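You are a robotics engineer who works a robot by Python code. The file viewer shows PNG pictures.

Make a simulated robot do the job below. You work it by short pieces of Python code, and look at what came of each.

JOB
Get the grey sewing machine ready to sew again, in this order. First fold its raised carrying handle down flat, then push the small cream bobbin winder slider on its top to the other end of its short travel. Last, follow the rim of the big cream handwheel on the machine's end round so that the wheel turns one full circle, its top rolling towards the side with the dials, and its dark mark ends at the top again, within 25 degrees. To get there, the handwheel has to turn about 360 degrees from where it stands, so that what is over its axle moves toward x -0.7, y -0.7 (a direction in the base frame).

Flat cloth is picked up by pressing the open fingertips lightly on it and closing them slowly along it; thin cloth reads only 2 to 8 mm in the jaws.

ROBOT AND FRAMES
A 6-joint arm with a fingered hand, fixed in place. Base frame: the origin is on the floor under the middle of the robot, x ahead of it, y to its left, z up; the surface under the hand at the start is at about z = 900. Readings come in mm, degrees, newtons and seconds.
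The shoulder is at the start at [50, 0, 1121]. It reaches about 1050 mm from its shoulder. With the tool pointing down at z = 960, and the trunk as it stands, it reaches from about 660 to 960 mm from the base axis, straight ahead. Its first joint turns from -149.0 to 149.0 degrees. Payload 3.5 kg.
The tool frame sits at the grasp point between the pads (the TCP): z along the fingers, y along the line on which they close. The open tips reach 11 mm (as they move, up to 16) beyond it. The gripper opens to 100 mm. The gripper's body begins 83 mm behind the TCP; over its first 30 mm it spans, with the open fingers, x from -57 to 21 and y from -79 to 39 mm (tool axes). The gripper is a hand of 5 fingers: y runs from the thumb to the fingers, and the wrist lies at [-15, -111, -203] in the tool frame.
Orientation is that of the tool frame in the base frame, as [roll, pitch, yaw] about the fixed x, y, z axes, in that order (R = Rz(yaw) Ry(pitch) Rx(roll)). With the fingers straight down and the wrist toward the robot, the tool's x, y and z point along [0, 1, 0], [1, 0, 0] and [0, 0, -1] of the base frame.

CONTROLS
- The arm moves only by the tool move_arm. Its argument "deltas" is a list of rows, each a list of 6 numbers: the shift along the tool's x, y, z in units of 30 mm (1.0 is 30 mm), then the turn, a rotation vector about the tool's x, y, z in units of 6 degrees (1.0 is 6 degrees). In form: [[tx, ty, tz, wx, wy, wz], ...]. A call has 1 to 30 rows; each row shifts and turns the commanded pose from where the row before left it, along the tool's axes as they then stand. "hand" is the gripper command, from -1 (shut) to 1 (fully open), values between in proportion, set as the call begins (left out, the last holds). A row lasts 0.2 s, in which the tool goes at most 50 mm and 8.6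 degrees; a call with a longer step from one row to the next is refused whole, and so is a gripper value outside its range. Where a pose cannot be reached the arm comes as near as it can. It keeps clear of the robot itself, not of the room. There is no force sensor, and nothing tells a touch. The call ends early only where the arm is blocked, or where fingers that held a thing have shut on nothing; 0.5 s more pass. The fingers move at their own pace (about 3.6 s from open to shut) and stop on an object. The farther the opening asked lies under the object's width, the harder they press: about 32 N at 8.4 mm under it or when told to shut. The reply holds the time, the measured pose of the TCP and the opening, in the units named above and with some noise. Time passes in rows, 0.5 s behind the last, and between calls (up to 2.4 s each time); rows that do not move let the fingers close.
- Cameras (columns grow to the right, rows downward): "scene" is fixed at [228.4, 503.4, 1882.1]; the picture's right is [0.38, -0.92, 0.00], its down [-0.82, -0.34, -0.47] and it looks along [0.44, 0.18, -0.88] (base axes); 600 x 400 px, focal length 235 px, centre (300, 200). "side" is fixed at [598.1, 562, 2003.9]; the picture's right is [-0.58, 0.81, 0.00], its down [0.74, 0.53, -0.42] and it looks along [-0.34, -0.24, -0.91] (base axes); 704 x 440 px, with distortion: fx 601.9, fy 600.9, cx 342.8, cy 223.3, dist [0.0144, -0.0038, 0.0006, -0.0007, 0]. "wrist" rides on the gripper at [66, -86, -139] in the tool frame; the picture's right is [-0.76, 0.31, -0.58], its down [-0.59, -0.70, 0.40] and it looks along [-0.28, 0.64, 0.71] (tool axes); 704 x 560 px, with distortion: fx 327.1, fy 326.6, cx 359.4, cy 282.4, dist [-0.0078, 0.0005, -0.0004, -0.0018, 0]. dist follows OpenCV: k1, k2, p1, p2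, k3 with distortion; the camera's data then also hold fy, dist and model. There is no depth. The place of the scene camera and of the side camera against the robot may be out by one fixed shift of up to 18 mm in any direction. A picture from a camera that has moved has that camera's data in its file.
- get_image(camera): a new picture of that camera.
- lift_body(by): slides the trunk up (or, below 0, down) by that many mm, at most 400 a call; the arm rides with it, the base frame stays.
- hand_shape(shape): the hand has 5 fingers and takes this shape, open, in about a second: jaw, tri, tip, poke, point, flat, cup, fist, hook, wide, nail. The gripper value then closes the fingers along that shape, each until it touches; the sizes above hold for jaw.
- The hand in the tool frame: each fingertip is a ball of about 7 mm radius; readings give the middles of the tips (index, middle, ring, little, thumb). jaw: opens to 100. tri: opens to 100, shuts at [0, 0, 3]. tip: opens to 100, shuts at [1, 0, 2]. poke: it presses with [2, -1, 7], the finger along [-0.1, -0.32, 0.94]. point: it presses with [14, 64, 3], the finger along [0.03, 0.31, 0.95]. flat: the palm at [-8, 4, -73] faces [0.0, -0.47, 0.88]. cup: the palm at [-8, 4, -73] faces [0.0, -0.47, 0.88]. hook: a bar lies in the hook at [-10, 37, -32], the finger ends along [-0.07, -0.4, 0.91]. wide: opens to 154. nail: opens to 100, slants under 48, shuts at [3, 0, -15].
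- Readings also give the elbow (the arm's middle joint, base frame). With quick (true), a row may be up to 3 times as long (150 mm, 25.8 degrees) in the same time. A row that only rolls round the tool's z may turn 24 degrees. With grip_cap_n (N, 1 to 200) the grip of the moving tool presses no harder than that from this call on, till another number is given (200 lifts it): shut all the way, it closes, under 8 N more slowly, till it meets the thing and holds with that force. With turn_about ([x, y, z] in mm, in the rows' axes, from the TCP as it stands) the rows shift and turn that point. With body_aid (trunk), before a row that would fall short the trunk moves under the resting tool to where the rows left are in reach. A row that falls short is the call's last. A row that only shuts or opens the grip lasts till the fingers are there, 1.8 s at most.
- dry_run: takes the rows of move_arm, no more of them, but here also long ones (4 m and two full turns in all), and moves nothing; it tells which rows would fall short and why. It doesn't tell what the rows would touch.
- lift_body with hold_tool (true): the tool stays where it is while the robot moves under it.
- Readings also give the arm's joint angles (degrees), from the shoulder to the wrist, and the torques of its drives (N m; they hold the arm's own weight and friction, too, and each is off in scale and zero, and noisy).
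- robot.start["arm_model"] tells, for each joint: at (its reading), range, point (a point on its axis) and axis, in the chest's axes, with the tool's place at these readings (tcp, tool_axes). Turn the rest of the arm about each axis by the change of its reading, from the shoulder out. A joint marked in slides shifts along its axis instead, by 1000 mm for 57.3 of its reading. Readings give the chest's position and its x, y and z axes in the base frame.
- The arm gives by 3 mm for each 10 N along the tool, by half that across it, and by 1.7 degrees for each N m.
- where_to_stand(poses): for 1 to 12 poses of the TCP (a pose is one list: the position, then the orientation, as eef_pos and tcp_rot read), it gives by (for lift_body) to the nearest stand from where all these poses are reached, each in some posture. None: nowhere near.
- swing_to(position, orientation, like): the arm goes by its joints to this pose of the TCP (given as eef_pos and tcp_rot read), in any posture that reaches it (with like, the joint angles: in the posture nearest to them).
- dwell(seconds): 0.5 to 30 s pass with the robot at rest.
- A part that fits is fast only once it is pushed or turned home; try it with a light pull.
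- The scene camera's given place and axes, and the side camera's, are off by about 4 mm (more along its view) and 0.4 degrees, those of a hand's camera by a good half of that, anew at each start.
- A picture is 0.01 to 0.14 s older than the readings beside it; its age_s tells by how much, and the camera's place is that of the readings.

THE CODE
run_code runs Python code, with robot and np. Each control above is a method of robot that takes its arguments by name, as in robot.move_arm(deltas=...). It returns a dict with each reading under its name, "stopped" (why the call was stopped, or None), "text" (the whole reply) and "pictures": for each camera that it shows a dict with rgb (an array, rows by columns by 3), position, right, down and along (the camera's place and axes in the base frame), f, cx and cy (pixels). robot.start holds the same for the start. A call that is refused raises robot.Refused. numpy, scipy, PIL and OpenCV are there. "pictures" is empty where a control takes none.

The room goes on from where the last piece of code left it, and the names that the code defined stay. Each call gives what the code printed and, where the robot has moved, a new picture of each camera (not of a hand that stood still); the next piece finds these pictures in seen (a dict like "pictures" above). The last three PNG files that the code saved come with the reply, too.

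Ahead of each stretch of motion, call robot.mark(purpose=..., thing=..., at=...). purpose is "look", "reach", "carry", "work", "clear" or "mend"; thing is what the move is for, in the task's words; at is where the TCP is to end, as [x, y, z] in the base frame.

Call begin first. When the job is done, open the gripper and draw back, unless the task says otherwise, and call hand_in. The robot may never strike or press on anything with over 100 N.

Request:
begin()

```text
The code runs in /workdir/runs/start0.
clock: 0.0
eef_pos: [649.8, 359.9, 1436.8]
tcp_rot: [180.0, 0.0, 89.9]
gripper_width: 100.0
shape: jaw
fingertips: [[6.0, 55.1, 0.3], [-11.2, 56.4, 4.2], [-27.6, 57.0, -0.3], [-43.3, 52.9, -20.4], [0.5, -58.4, 3.2]]
joint angles: [-35.0, 131.1, 0.0, 17.9, -20.4, -98.8, 26.0]
joint torques: [1.05, 18.66, -1.01, 18.81, -0.43, 0.84, -0.14]
elbow: [478.8, 299.4, 1574.7]
trunk travel left (down, up): [-616.0, 94.0]
chest position: [-1.7, 1.4, 1121.2]
chest axes: [[1.0, 0.0002, 0.0007], [-0.0002, 1.0, -0.0014], [-0.0007, 0.0014, 1.0]]
at 0 s; pictures: scene, wrist, side
```

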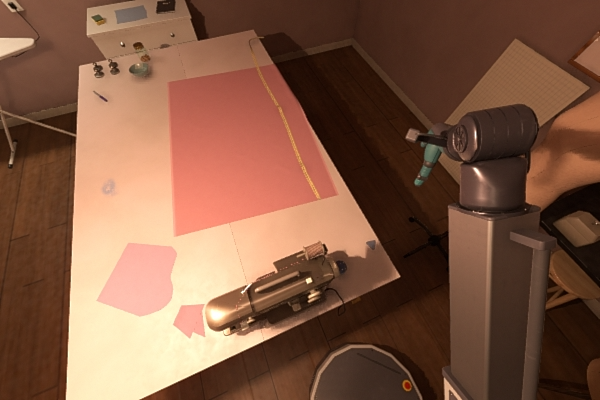

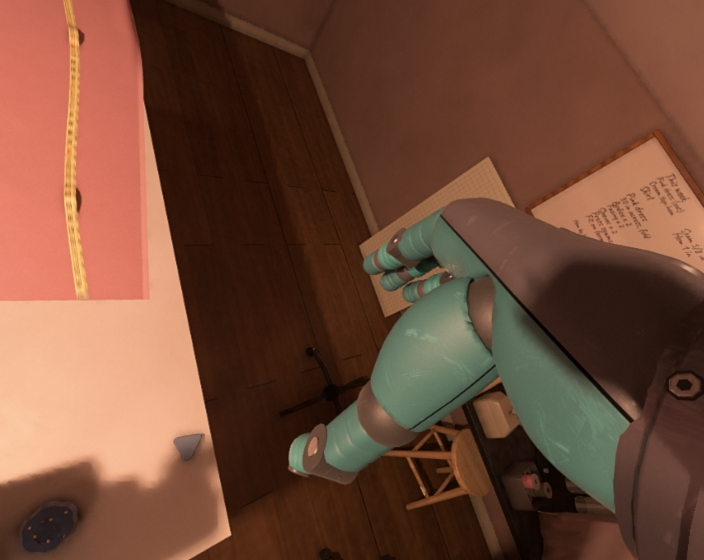

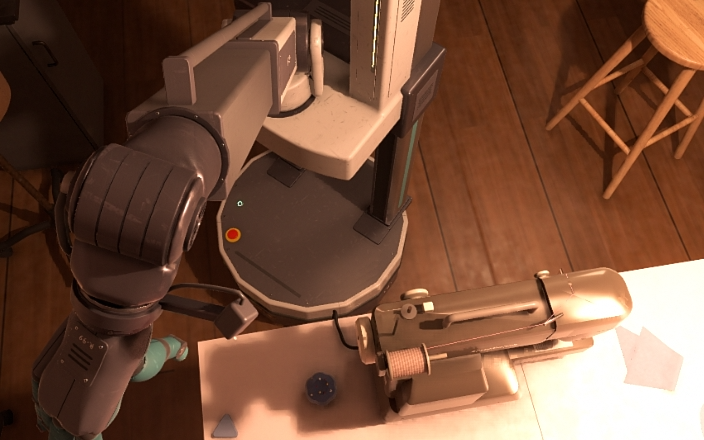

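```python
import numpy as np, cv2, json
from PIL import Image
s=robot.start
print(s.keys())
for k,v in s.items():
    if k not in('pictures','text'): print(k,v)
for k,p in s['pictures'].items():
    print(k,{a:b for a,b in p.items() if a!='rgb'})
def crop(p,box,sc,name):
    im=Image.fromarray(p['rgb']).crop(box)
    im=im.resize((im.width*sc,im.height*sc),Image.BICUBIC); im.save(name)
crop(s['pictures']['scene'],(190,220,390,350),6,'a.png')
crop(s['pictures']['side'],(330,240,650,440),4,'b.png')
```

```text
dict_keys(['stopped', 'text', 'clock', 'eef_pos', 'tcp_rot', 'gripper_width', 'shape', 'fingertips', 'joint angles', 'joint torques', 'elbow', 'trunk travel left (down, up)', 'chest position', 'chest axes', 'pictures', 'arm_model'])
stopped None
clock 0.0
eef_pos [649.8, 359.9, 1436.8]
tcp_rot [180.0, 0.0, 89.9]
gripper_width 100.0
shape jaw
fingertips [[6.0, 55.1, 0.3], [-11.2, 56.4, 4.2], [-27.6, 57.0, -0.3], [-43.3, 52.9, -20.4], [0.5, -58.4, 3.2]]
joint angles [-35.0, 131.1, 0.0, 17.9, -20.4, -98.8, 26.0]
joint torques [1.05, 18.66, -1.01, 18.81, -0.43, 0.84, -0.14]
elbow [478.8, 299.4, 1574.7]
trunk travel left (down, up) [-616.0, 94.0]
chest position [-1.7, 1.4, 1121.2]
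chest axes [[1.0, 0.0002, 0.0007], [-0.0002, 1.0, -0.0014], [-0.0007, 0.0014, 1.0]]
arm_model {'at': [-35.04, 131.05, 0.0, 17.9, -20.43, -98.79, 26.01], 'range': [[-147.0, 147.0], [38.0, 138.0], [0.0, 0.0], [0.0, 19.0], [-164.0, 164.0], [-115.0, 115.0], [-172.0, 172.0]], 'point': [[50.7, -1.4, -129.7], [50.8, -1.6, 0.3], [273.3, 153.9, 236.8], [478.7, 297.5, 455.2], [478.7, 297.5, 455.2], [540.5, 340.7, 520.9], [579.6, 340.9, 468.9]], 'axis': [[-0.0007, 0.0014, -1.0], [0.5741, -0.8187, -0.0016], [0.0, 0.0, 0.0], [0.6179, 0.432, 0.6569], [0.6179, 0.432, 0.6569], [0.3505, -0.8993, 0.2617], [0.6011, 0.0018, -0.7991]], 'slides': [False, False, False, True, False, False, False], 'tcp': [651.5, 356.2, 317.9], 'tool_axes': [[0.0, 1.0, 0.0022], [1.0, 0.0, -0.0008], [-0.0008, 0.0022, -1.0]]}
scene {'position': array([ 228.4,  503.4, 1882.1]), 'right': array([ 0.3803, -0.9248,  0.    ]), 'down': array([-0.8151, -0.3352, -0.4725]), 'along': array([ 0.437 ,  0.1797, -0.8813]), 'f': 235.0, 'cx': 300.0, 'cy': 200.0, 'age_s': 0.05}
wrist {'position': array([ 562.8,  426.9, 1575.8]), 'right': array([ 0.3057, -0.7562,  0.5786]), 'down': array([-0.702 , -0.5895, -0.3995]), 'along': array([ 0.6432, -0.284 , -0.7111]), 'f': 327.1, 'cx': 359.4, 'cy': 282.4, 'fy': 326.6, 'dist': array([-0.0078,  0.0005, -0.0004, -0.0018,  0.    ]), 'model': 'radial', 'age_s': 0.047}
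side {'position': array([ 598.1,  562. , 2003.9]), 'right': array([-0.5824,  0.8129,  0.    ]), 'down': array([ 0.7391,  0.5295, -0.4164]), 'along': array([-0.3385, -0.2425, -0.9092]), 'f': 601.9, 'cx': 342.8, 'cy': 223.3, 'fy': 600.9, 'dist': array([ 0.0144, -0.0038,  0.0006, -0.0007,  0.    ]), 'model': 'radial', 'age_s': 0.062}
at 0 s; pictures: a.png, b.png
```

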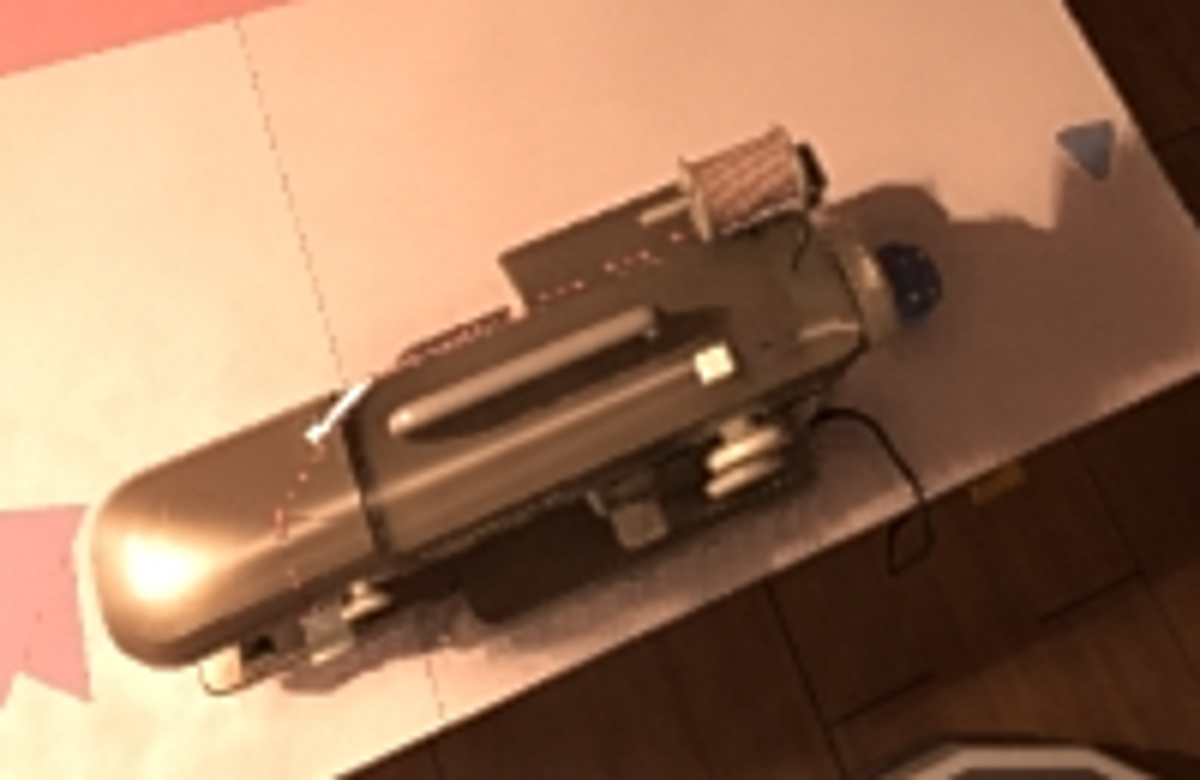

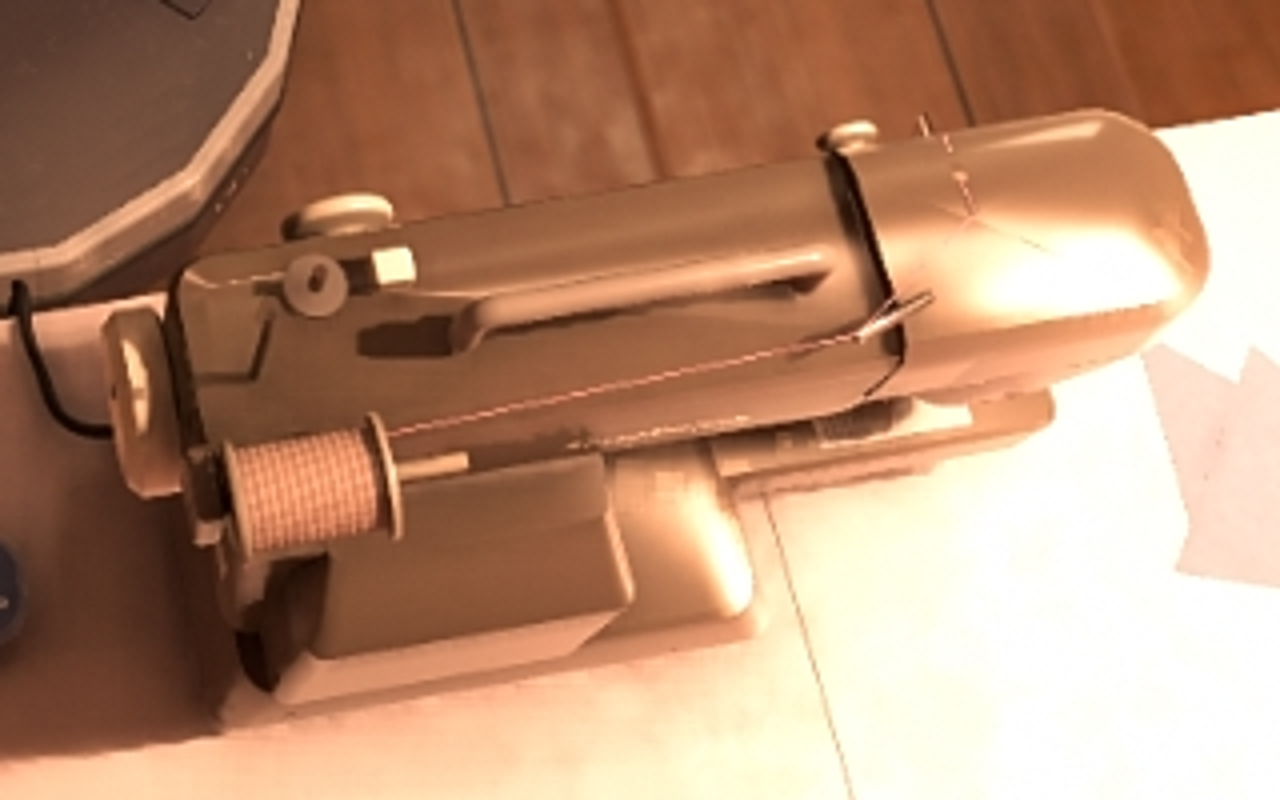

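```python
from scipy.spatial.transform import Rotation as Rot
def grab(cam,n=6):
    ims=[];p=None
    for i in range(n):
        r=robot.get_image(camera=cam); p=r['pictures'][cam]; ims.append(p['rgb'].astype(float))
    q=dict(p); q['rgb']=np.clip(np.mean(ims,0),0,255).astype(np.uint8); return q
def Kof(p): return np.array([[p['f'],0,p['cx']],[0,p.get('fy',p['f']),p['cy']],[0,0,1.]])
def Dof(p): return np.array(p.get('dist',np.zeros(5)),float)
def ray(p,uv):
    x=cv2.undistortPoints(np.array([[uv]],float),Kof(p),Dof(p))[0,0]
    d=x[0]*p['right']+x[1]*p['down']+p['along']; return np.array(p['position'],float),d/np.linalg.norm(d)
def proj(p,X):
    X=np.atleast_2d(np.array(X,float))-p['position']
    c=np.stack([X@p['right'],X@p['down'],X@p['along']],1)
    return cv2.projectPoints(c,np.zeros(3),np.zeros(3),Kof(p),Dof(p))[0][:,0]
def tri(obs):
    A=np.zeros((3,3));b=np.zeros(3);rs=[ray(p,uv) for p,uv in obs]
    for o,d in rs:
        M=np.eye(3)-np.outer(d,d);A+=M;b+=M@o
    X=np.linalg.solve(A,b)
    return X,[round(float(np.linalg.norm(np.cross(X-o,d))),1) for o,d in rs]
def onz(p,uv,z):
    o,d=ray(p,uv);return o+d*(z-o[2])/d[2]
def crop(p,box,sc,name,gamma=1.0,pts=None,grid=True):
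    a=(255*(p['rgb']/255.)**gamma).astype(np.uint8)
    a=a[box[1]:box[3],box[0]:box[2]]
    a=cv2.resize(a,None,fx=sc,fy=sc,interpolation=cv2.INTER_CUBIC)
    if grid:
        st=10 if sc>=5 else (20 if sc>=3 else 50)
        for u in range((box[0]//st+1)*st,box[2],st):
            x=int((u-box[0]+.5)*sc); cv2.line(a,(x,0),(x,8),(0,255,255),1); cv2.putText(a,str(u),(x-12,20),0,.4,(0,255,255),1)
        for v in range((box[1]//st+1)*st,box[3],st):
            y=int((v-box[1]+.5)*sc); cv2.line(a,(0,y),(8,y),(0,255,255),1); cv2.putText(a,str(v),(10,y+4),0,.4,(0,255,255),1)
    if pts is not None:
        for u,v in pts:
            cv2.circle(a,(int((u-box[0]+.5)*sc),int((v-box[1]+.5)*sc)),2,(0,255,0),-1)
    Image.fromarray(a).save(name)
S0=grab('scene',8);D0=grab('side',8);W0=grab('wrist',3)
crop(D0,(345,275,485,395),9,'a.png',.8)
crop(S0,(270,232,355,317),13,'b.png',.8)
crop(D0,(430,260,600,360),8,'c.png',.9)
```

```text
at 0 s; pictures: a.png, b.png, c.png
```

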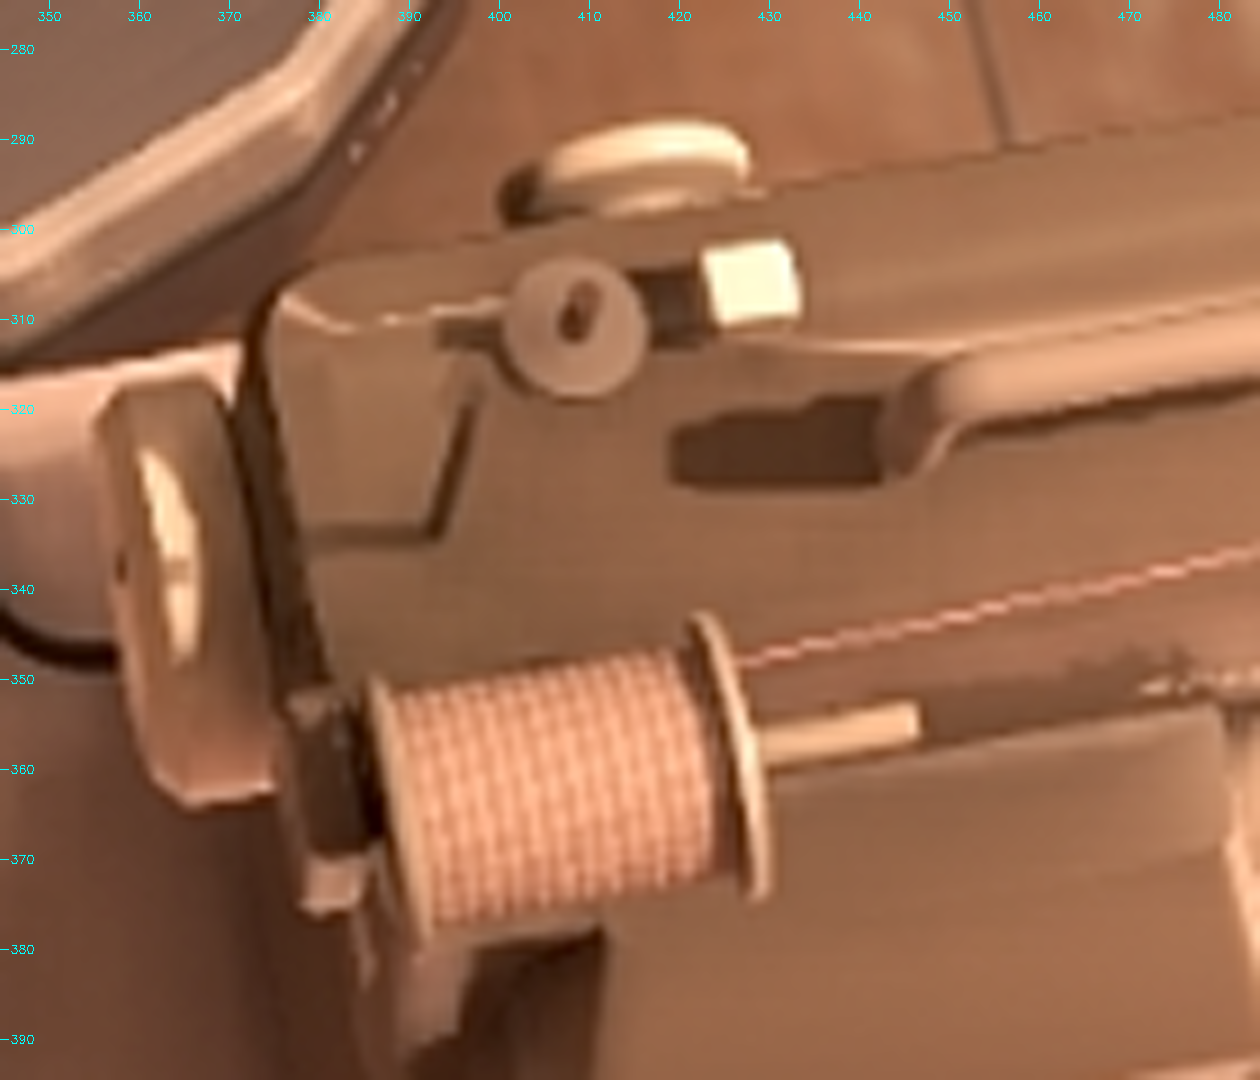

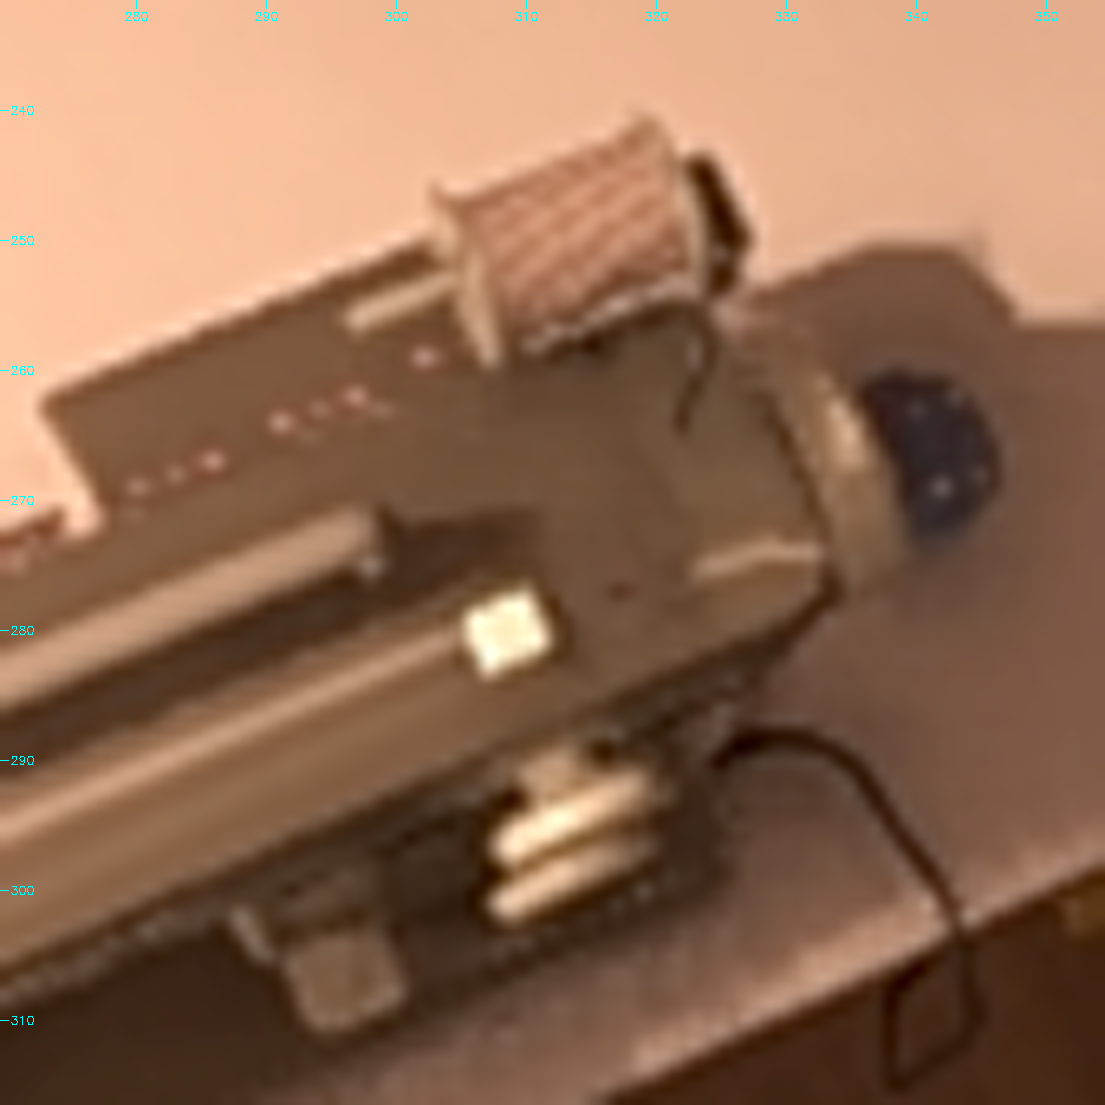

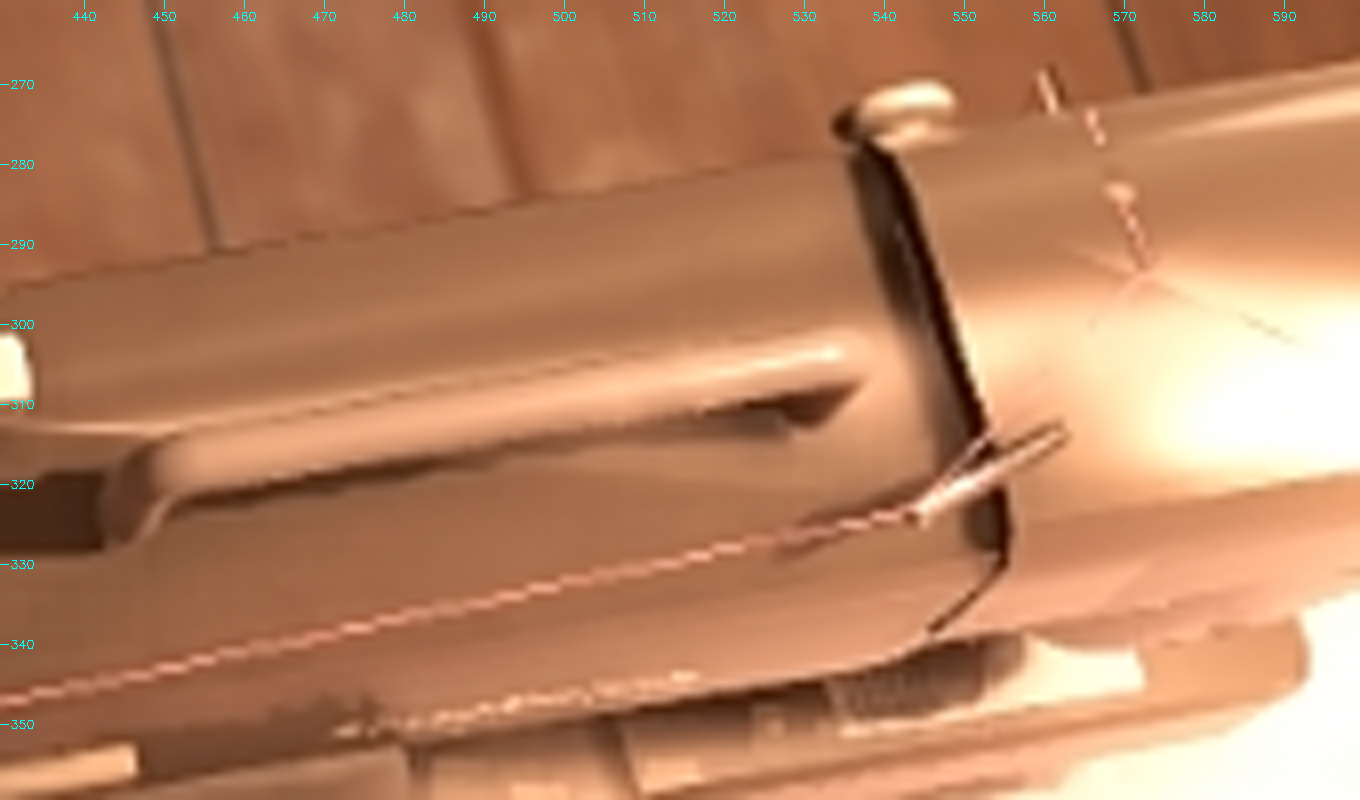

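```python
np.set_printoptions(precision=1,suppress=True)
P={'slider':((308.5,280),(428,305.7)),
'pin tip':((296.5,256),(446.3,354.7)),
'handleR':((297.5,272.5),(449.5,317.5)),
'handleL':((256.5,289.8),(535,304)),
'bobbin pin':((317,277),(409.3,307.3)),
'wheel top':((334.3,265.5),(364.5,337.5)),
'spool ctr':((314.5,250),(406,362)),
'guideA':((242,292.5),(562,313.3)),
'guideB':((251,283),(544,324)),
'dial1':((313.5,294.3),(416.5,292)),
'dial3':((251,320),(543,272)),
'chalk':((372,244),(225,427)),
'cushion':((340.5,266),(320.5,388.5)),
'table corner':((400.5,276.5),(198,341.5)),
}
for k,(a,b) in P.items(): print(k,*tri([(S0,a),(D0,b)]))
print(tri([(S0,(400.5,276.5)),(W0,(231,535))]),tri([(D0,(198,341.5)),(W0,(231,535))]))
print(tri([(S0,(372,244)),(W0,(187,445))]),tri([(D0,(225,427)),(W0,(187,445))]))
crop(W0,(0,400,260,560),5,'a.png');crop(D0,(180,320,360,440),7,'b.png');crop(S0,(325,225,415,295),13,'c.png')
```

```text
slider [ 338.8  520.7 1221.6] [3.2, 3.2]
pin tip [ 383.8  574.7 1232.8] [2.9, 2.9]
handleR [ 342.3  553.5 1241.4] [3.7, 3.7]
handleL [ 262.2  634.2 1243.9] [3.2, 3.2]
bobbin pin [ 355.   501.8 1220.8] [3.6, 3.6]
wheel top [ 414.   468.4 1174.1] [1.0, 1.0]
spool ctr [ 420.5  536.3 1226. ] [1.5, 1.5]
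guideA [ 242.9  671.3 1221.7] [2.9, 2.9]
guideB [ 272.7  658.4 1228.5] [3.5, 3.5]
dial1 [ 315.9  494.4 1175.9] [3.8, 3.8]
dial3 [ 193.2  624.3 1196.7] [2.1, 2.1]
chalk [623.3 337.  927.9] [2.6, 2.6]
cushion [480.3 433.3 949.9] [2.3, 2.3]
table corner [539.4 199.3 920.3] [2.1, 2.1]
(array([549.8, 187.3, 890. ]), [4.5, 4.5]) (array([ 555.7,  296. , 1211.3]), [1.0, 1.0])
(array([636.7, 330.1, 894.1]), [3.8, 3.8]) (array([624.7, 342.2, 980.5]), [4.0, 4.0])
at 0 s; pictures: a.png, b.png, c.png
```

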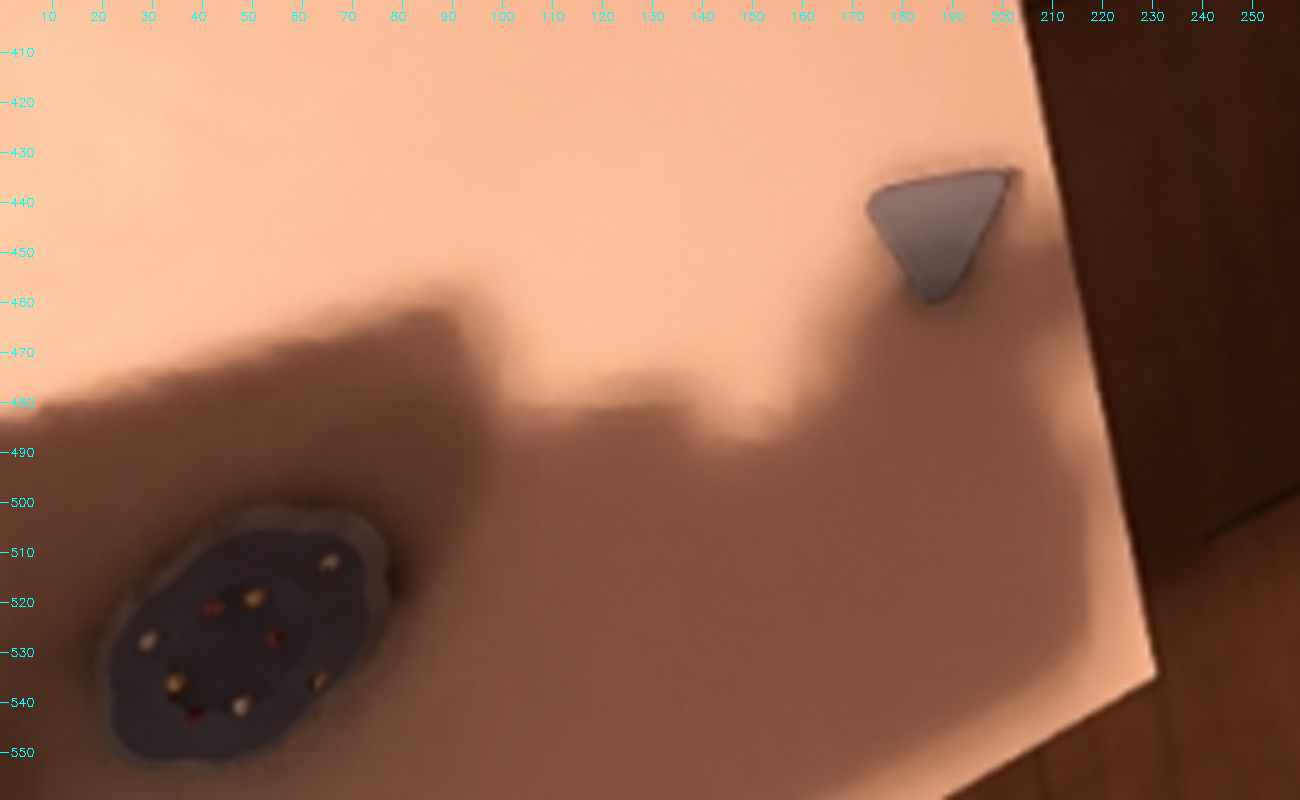

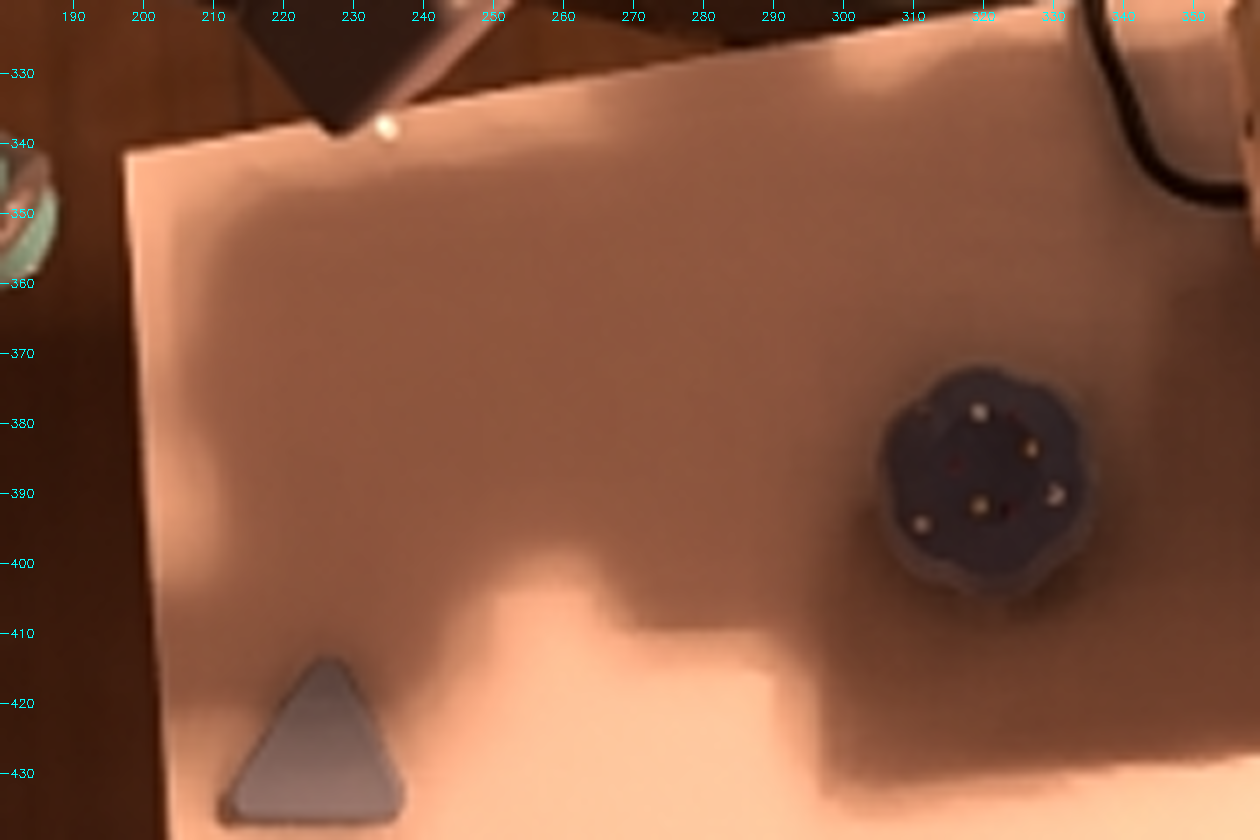

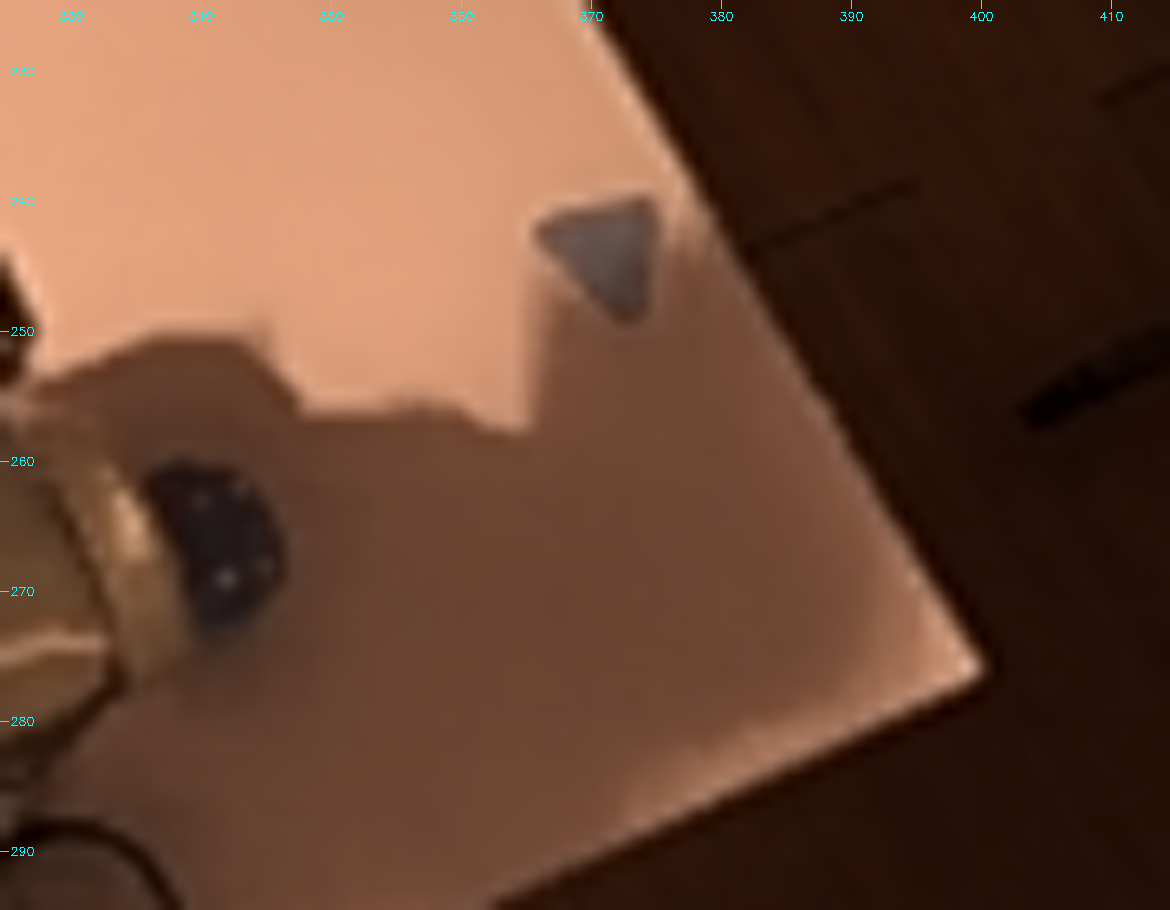

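```python
from scipy.optimize import least_squares
from scipy.spatial.transform import Slerp
AM=s['arm_model']; CH0=np.array(s['chest position']); CA=np.array(s['chest axes']).T
def fk(q,dz=0,pts=False):
    R=np.eye(3);t=np.zeros(3);out=[]
    for i in range(7):
        ax=np.array(AM['axis'][i]);p=np.array(AM['point'][i]);d=q[i]-AM['at'][i]
        if np.linalg.norm(ax)>0:
            ax=ax/np.linalg.norm(ax)
            if AM['slides'][i]: t=t+R@ax*d*1000/57.3
            else:
                Ri=Rot.from_rotvec(ax*np.radians(d)).as_matrix(); t=t+R@(p-Ri@p); R=R@Ri
        out.append(CH0+[0,0,dz]+CA@(R@p+t))
    P=CH0+[0,0,dz]+CA@(R@np.array(AM['tcp'])+t); RR=CA@R@np.array(AM['tool_axes']).T
    return (P,RR,out) if pts else (P,RR)
IDX=[0,1,3,4,5,6]
def ik(P,R,q0,dz=0):
    def f(x):
        q=np.zeros(7);q[IDX]=x;p,r=fk(q,dz)
        return np.r_[p-P,200*Rot.from_matrix(r@R.T).as_rotvec()]
    o=least_squares(f,np.array(q0,float)[IDX]);q=np.zeros(7);q[IDX]=o.x;return q
def RM(rpy): return Rot.from_euler('xyz',rpy,degrees=True).as_matrix()
def RPY(R): return Rot.from_matrix(R).as_euler('xyz',degrees=True)
def rv(ax,deg): ax=np.array(ax,float);return Rot.from_rotvec(ax/np.linalg.norm(ax)*np.radians(deg)).as_matrix()
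MA=rv([0,0,1],45)   # machine frame: a (away from dials), b (toward the head), z
def M(a,b,z): return MA@np.array([a,b,z],float)
def toM(X): return np.array(X)@MA
R0=np.array([[0,1,0],[1,0,0],[0,0,-1.]]).T
def rows_of(start,poses):
    P,R=start;rows=[]
    for p,r in poses:
        rows.append(list(R.T@(p-P)/30)+list(np.degrees(Rot.from_matrix(R.T@r).as_rotvec())/6));P,R=p,r
    return [[float(x) for x in r] for r in rows]
def line(A,B,step=30,astep=6,n=None,ease=False):
    d=np.linalg.norm(B[0]-A[0]);w=Rot.from_matrix(A[1].T@B[1]).as_rotvec()
    if n is None: n=int(max(1,np.ceil(d/step),np.ceil(np.degrees(np.linalg.norm(w))/astep)))
    ts=np.arange(1,n+1)/n
    if ease: ts=0.5*ts+0.5*(1-np.cos(np.pi*ts))/2
    return [(A[0]+(B[0]-A[0])*t,A[1]@Rot.from_rotvec(w*t).as_matrix()) for t in ts]
cmd=(np.array(s['eef_pos']),RM(s['tcp_rot']))
Ps,Rs=cmd
w=s['pictures']['wrist']
CAMP=Rs.T@(w['position']-Ps);CAMR=Rs.T@np.stack([w['right'],w['down'],w['along']],1);print(CAMP,CAMR.round(3).tolist())
def wcam(pose):
    q={k:v for k,v in W0.items() if k!='rgb'};q['position']=pose[0]+pose[1]@CAMP;A=pose[1]@CAMR
    q['right'],q['down'],q['along']=A.T;return q
TIP=np.array([14,62,-3.5])
def tippose(X,R): return (np.array(X)-R@TIP,R)
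Rh=MA@rv([0,1,0],12)@R0
print(toM(Rh@[0,.6,.8])*100)
G=tippose(M(625,200,1290),Rh)
q=s['joint angles']
for ps in line(cmd,G,n=10):
    q=ik(*ps,q);c=wcam(ps)
    print(toM(ps[0]),q,toM(c['position']),proj(c,[M(624,28,1120),M(608,128,1200),M(633,205,1223)]).round(0).tolist())
print(robot.dry_run(deltas=rows_of(cmd,line(cmd,G,n=14)))['text'])
```

```text
[  66.8  -87.1 -139. ] [[-0.756, -0.591, -0.283], [0.307, -0.701, 0.644], [-0.579, 0.399, 0.711]]
[ 42.1   0.  -90.7]
[ 698.9 -165.9 1423.1] [-37.9 131.2   0.   16.6 -19.5 -99.7  24.6] [ 679.1  -59.5 1563.3] [[-45.0, 568.0], [-523.0, 815.0], [-2717.0, 1641.0]]
[ 683.9 -126.8 1409.3] [ -40.8  131.5    0.    15.4  -18.4 -100.8   23.2] [ 658.6  -23.3 1550.9] [[23.0, 502.0], [-313.0, 634.0], [-934.0, 732.0]]
[ 668.9  -87.7 1395.6] [ -43.8  131.6    0.    14.2  -17.3 -101.8   22. ] [ 638.4   12.4 1538.5] [[85.0, 452.0], [-164.0, 520.0], [-514.0, 511.0]]
[ 653.8  -48.6 1381.9] [ -47.1  131.6    0.    13.2  -16.4 -102.7   21.1] [ 618.6   47.8 1526.3] [[141.0, 417.0], [-48.0, 445.0], [-283.0, 398.0]]
[ 638.8   -9.5 1368.1] [ -50.5  131.5    0.    12.3  -15.4 -103.5   20.4] [ 599.    82.7 1514. ] [[192.0, 392.0], [48.0, 395.0], [-121.0, 331.0]]
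[ 623.8   29.6 1354.4] [ -54.   131.2    0.    11.5  -14.4 -104.2   19.8] [ 579.8  117.3 1501.9] [[240.0, 377.0], [129.0, 364.0], [4.0, 291.0]]
[ 608.7   68.7 1340.7] [ -57.7  130.8    0.    10.8  -13.5 -104.7   19.5] [ 561.   151.6 1489.8] [[284.0, 369.0], [199.0, 345.0], [104.0, 269.0]]
[ 593.7  107.8 1326.9] [ -61.4  130.1    0.    10.2  -12.4 -105.    19.3] [ 542.7  185.6 1477.7] [[325.0, 369.0], [261.0, 338.0], [188.0, 260.0]]
[ 578.7  146.9 1313.2] [ -65.2  129.3    0.     9.8  -11.4 -105.1   19.3] [ 524.8  219.3 1465.6] [[364.0, 374.0], [318.0, 339.0], [261.0, 260.0]]
[ 563.6  186.  1299.5] [ -69.   128.3    0.     9.4  -10.3 -105.    19.3] [ 507.3  252.8 1453.5] [[402.0, 385.0], [370.0, 347.0], [326.0, 268.0]]
every row is in reach
fingertips at the last pose, as now bent (base frame): [[301.0, 571.0, 1289.0], [314.0, 560.0, 1285.0], [327.0, 548.0, 1289.0], [338.0, 538.0, 1310.0], [227.0, 488.0, 1309.0]]
at 0 s; pictures: scene, wrist, side
```

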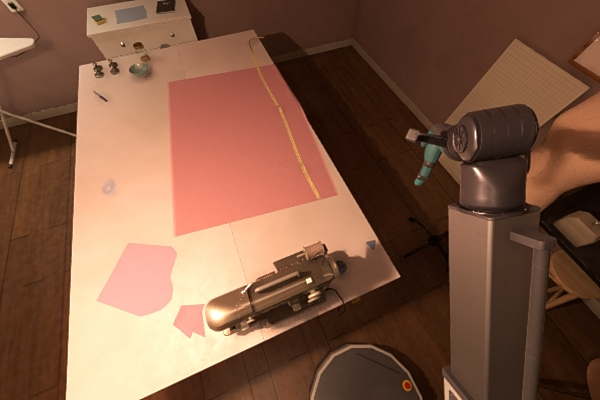

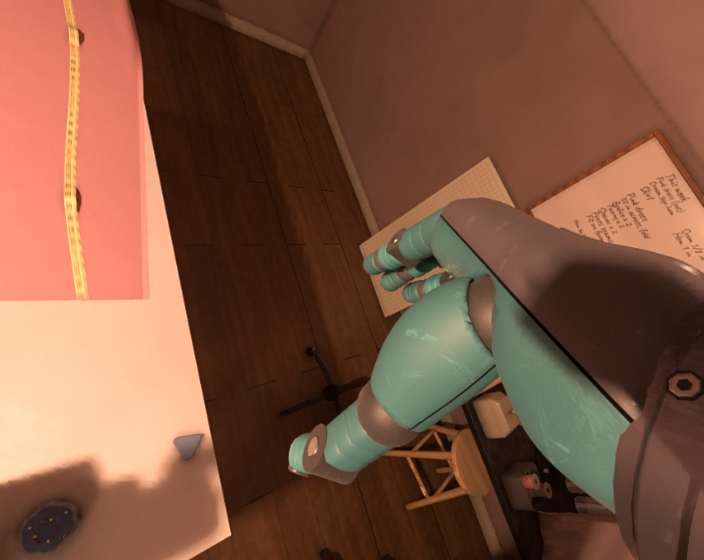

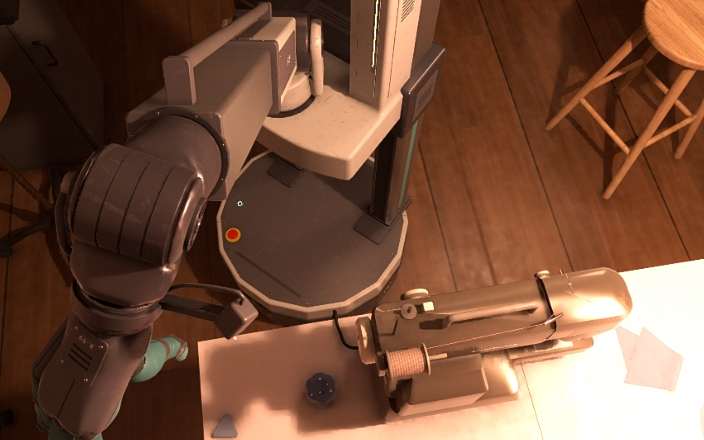

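```python
last=None
def meas(r): return (np.array(r['eef_pos']),RM(r['tcp_rot']))
def go(poses,**kw):
    global cmd,last
    for i in range(0,len(poses),30):
        ch=poses[i:i+30]
        r=robot.move_arm(deltas=rows_of(cmd,ch),**kw);last=r
        m=meas(r);cmd=ch[-1]
        print('t',r['clock'],'stopped',r['stopped'],'err(M)',toM(m[0]-cmd[0]),'ang',np.degrees(Rot.from_matrix(m[1]@cmd[1].T).as_rotvec()),'tip(M)',toM(m[0]+m[1]@np.array(r['fingertips'][0])),'\n q',r['joint angles'],'tq',r['joint torques'],'idx',r['fingertips'][0],'trunk',r['chest position'][2])
        if r['stopped']: print(r['text']);cmd=m;break
    return r
G1=tippose(M(655,85,1310),rv([0,0,1],38)@rv([0,1,0],10)@R0)
robot.mark(purpose='reach',thing='carrying handle',at=[float(x) for x in G1[0]])
r=robot.hand_shape(shape='point');print(r['text'])
r=go(line(cmd,G1,n=11,ease=True))
W1=grab('wrist',5);S1=grab('scene',4);D1=grab('side',4);r1=r
```

```text
clock: 1.6
eef_pos: [650.0, 359.9, 1437.8]
tcp_rot: [179.9, 0.1, 89.9]
gripper_width: 0.0
shape: point
fingertips: [[15.1, 65.2, -5.1], [-10.2, -16.4, -38.2], [-25.5, -20.1, -42.1], [-36.0, -17.2, -45.2], [18.2, 31.9, -23.3]]
joint angles: [-35.1, 131.1, 0.0, 17.9, -20.5, -98.8, 26.0]
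joint torques: [1.55, 19.77, -1.32, 18.16, -0.49, 0.93, -0.16]
elbow: [478.8, 299.4, 1574.7]
trunk travel left (down, up): [-616.0, 94.0]
chest position: [-1.7, 1.4, 1121.2]
chest axes: [[1.0, 0.0, 0.0008], [0.0, 1.0, -0.0014], [-0.0008, 0.0014, 1.0]]
t 4.8 stopped None err(M) [-3.  -0.5  0.5] ang [0.1 0.1 0.2] tip(M) [ 652.2   84.8 1311.6] 
 q [-57.2, 130.5, 0.0, 9.3, -8.5, -104.5, 15.0] tq [1.7, 15.85, -0.96, 18.59, -0.17, 0.74, -0.14] idx [14.1, 62.0, -4.6] trunk 1121.2
at 5 s; pictures: scene, wrist, side
```

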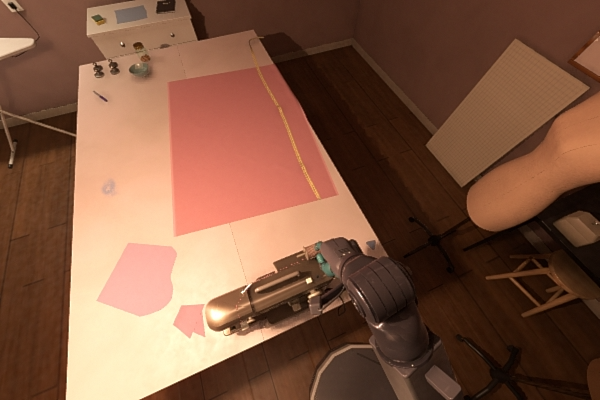

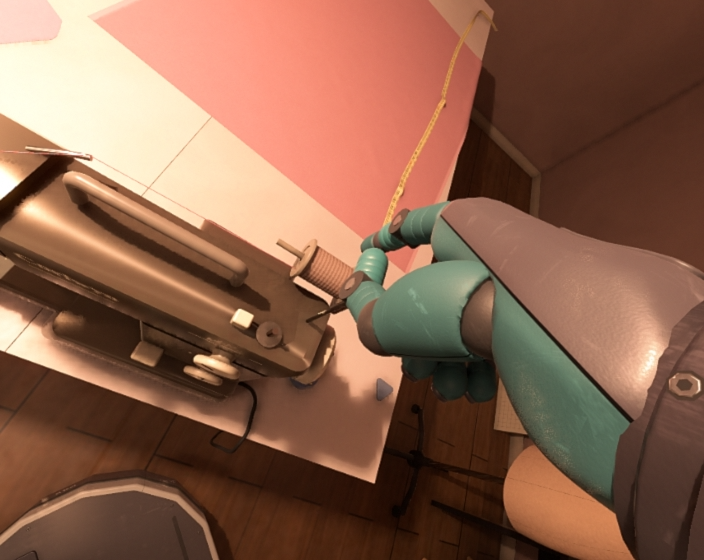

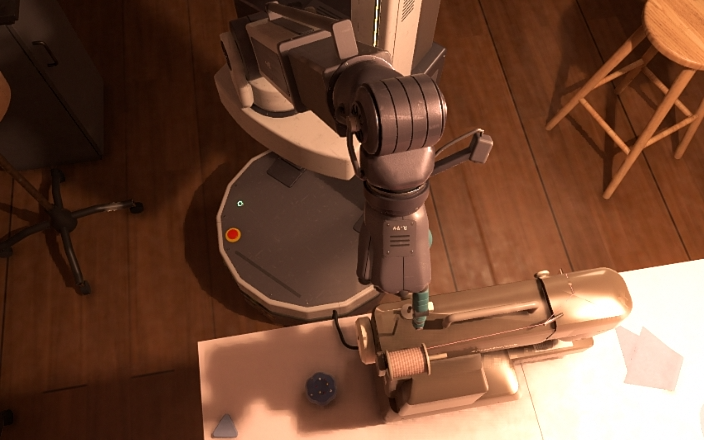

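```python
rr=robot.get_image(camera='wrist');print(rr['text'])
print(W1['position'],wcam(cmd)['position'])
crop(W1,(0,130,180,290),7,'a.png',.8)
crop(W1,(190,225,350,400),7,'b.png',.8)
crop(D1,(380,270,470,360),10,'c.png',.8,pts=proj(D1,meas(r1)[0]+meas(r1)[1]@r1['fingertips'][0]))
```

```text
taken
[ 273.8  485.4 1468.6] [ 273.3  489.  1469.3]
at 5 s; pictures: a.png, b.png, c.png
```

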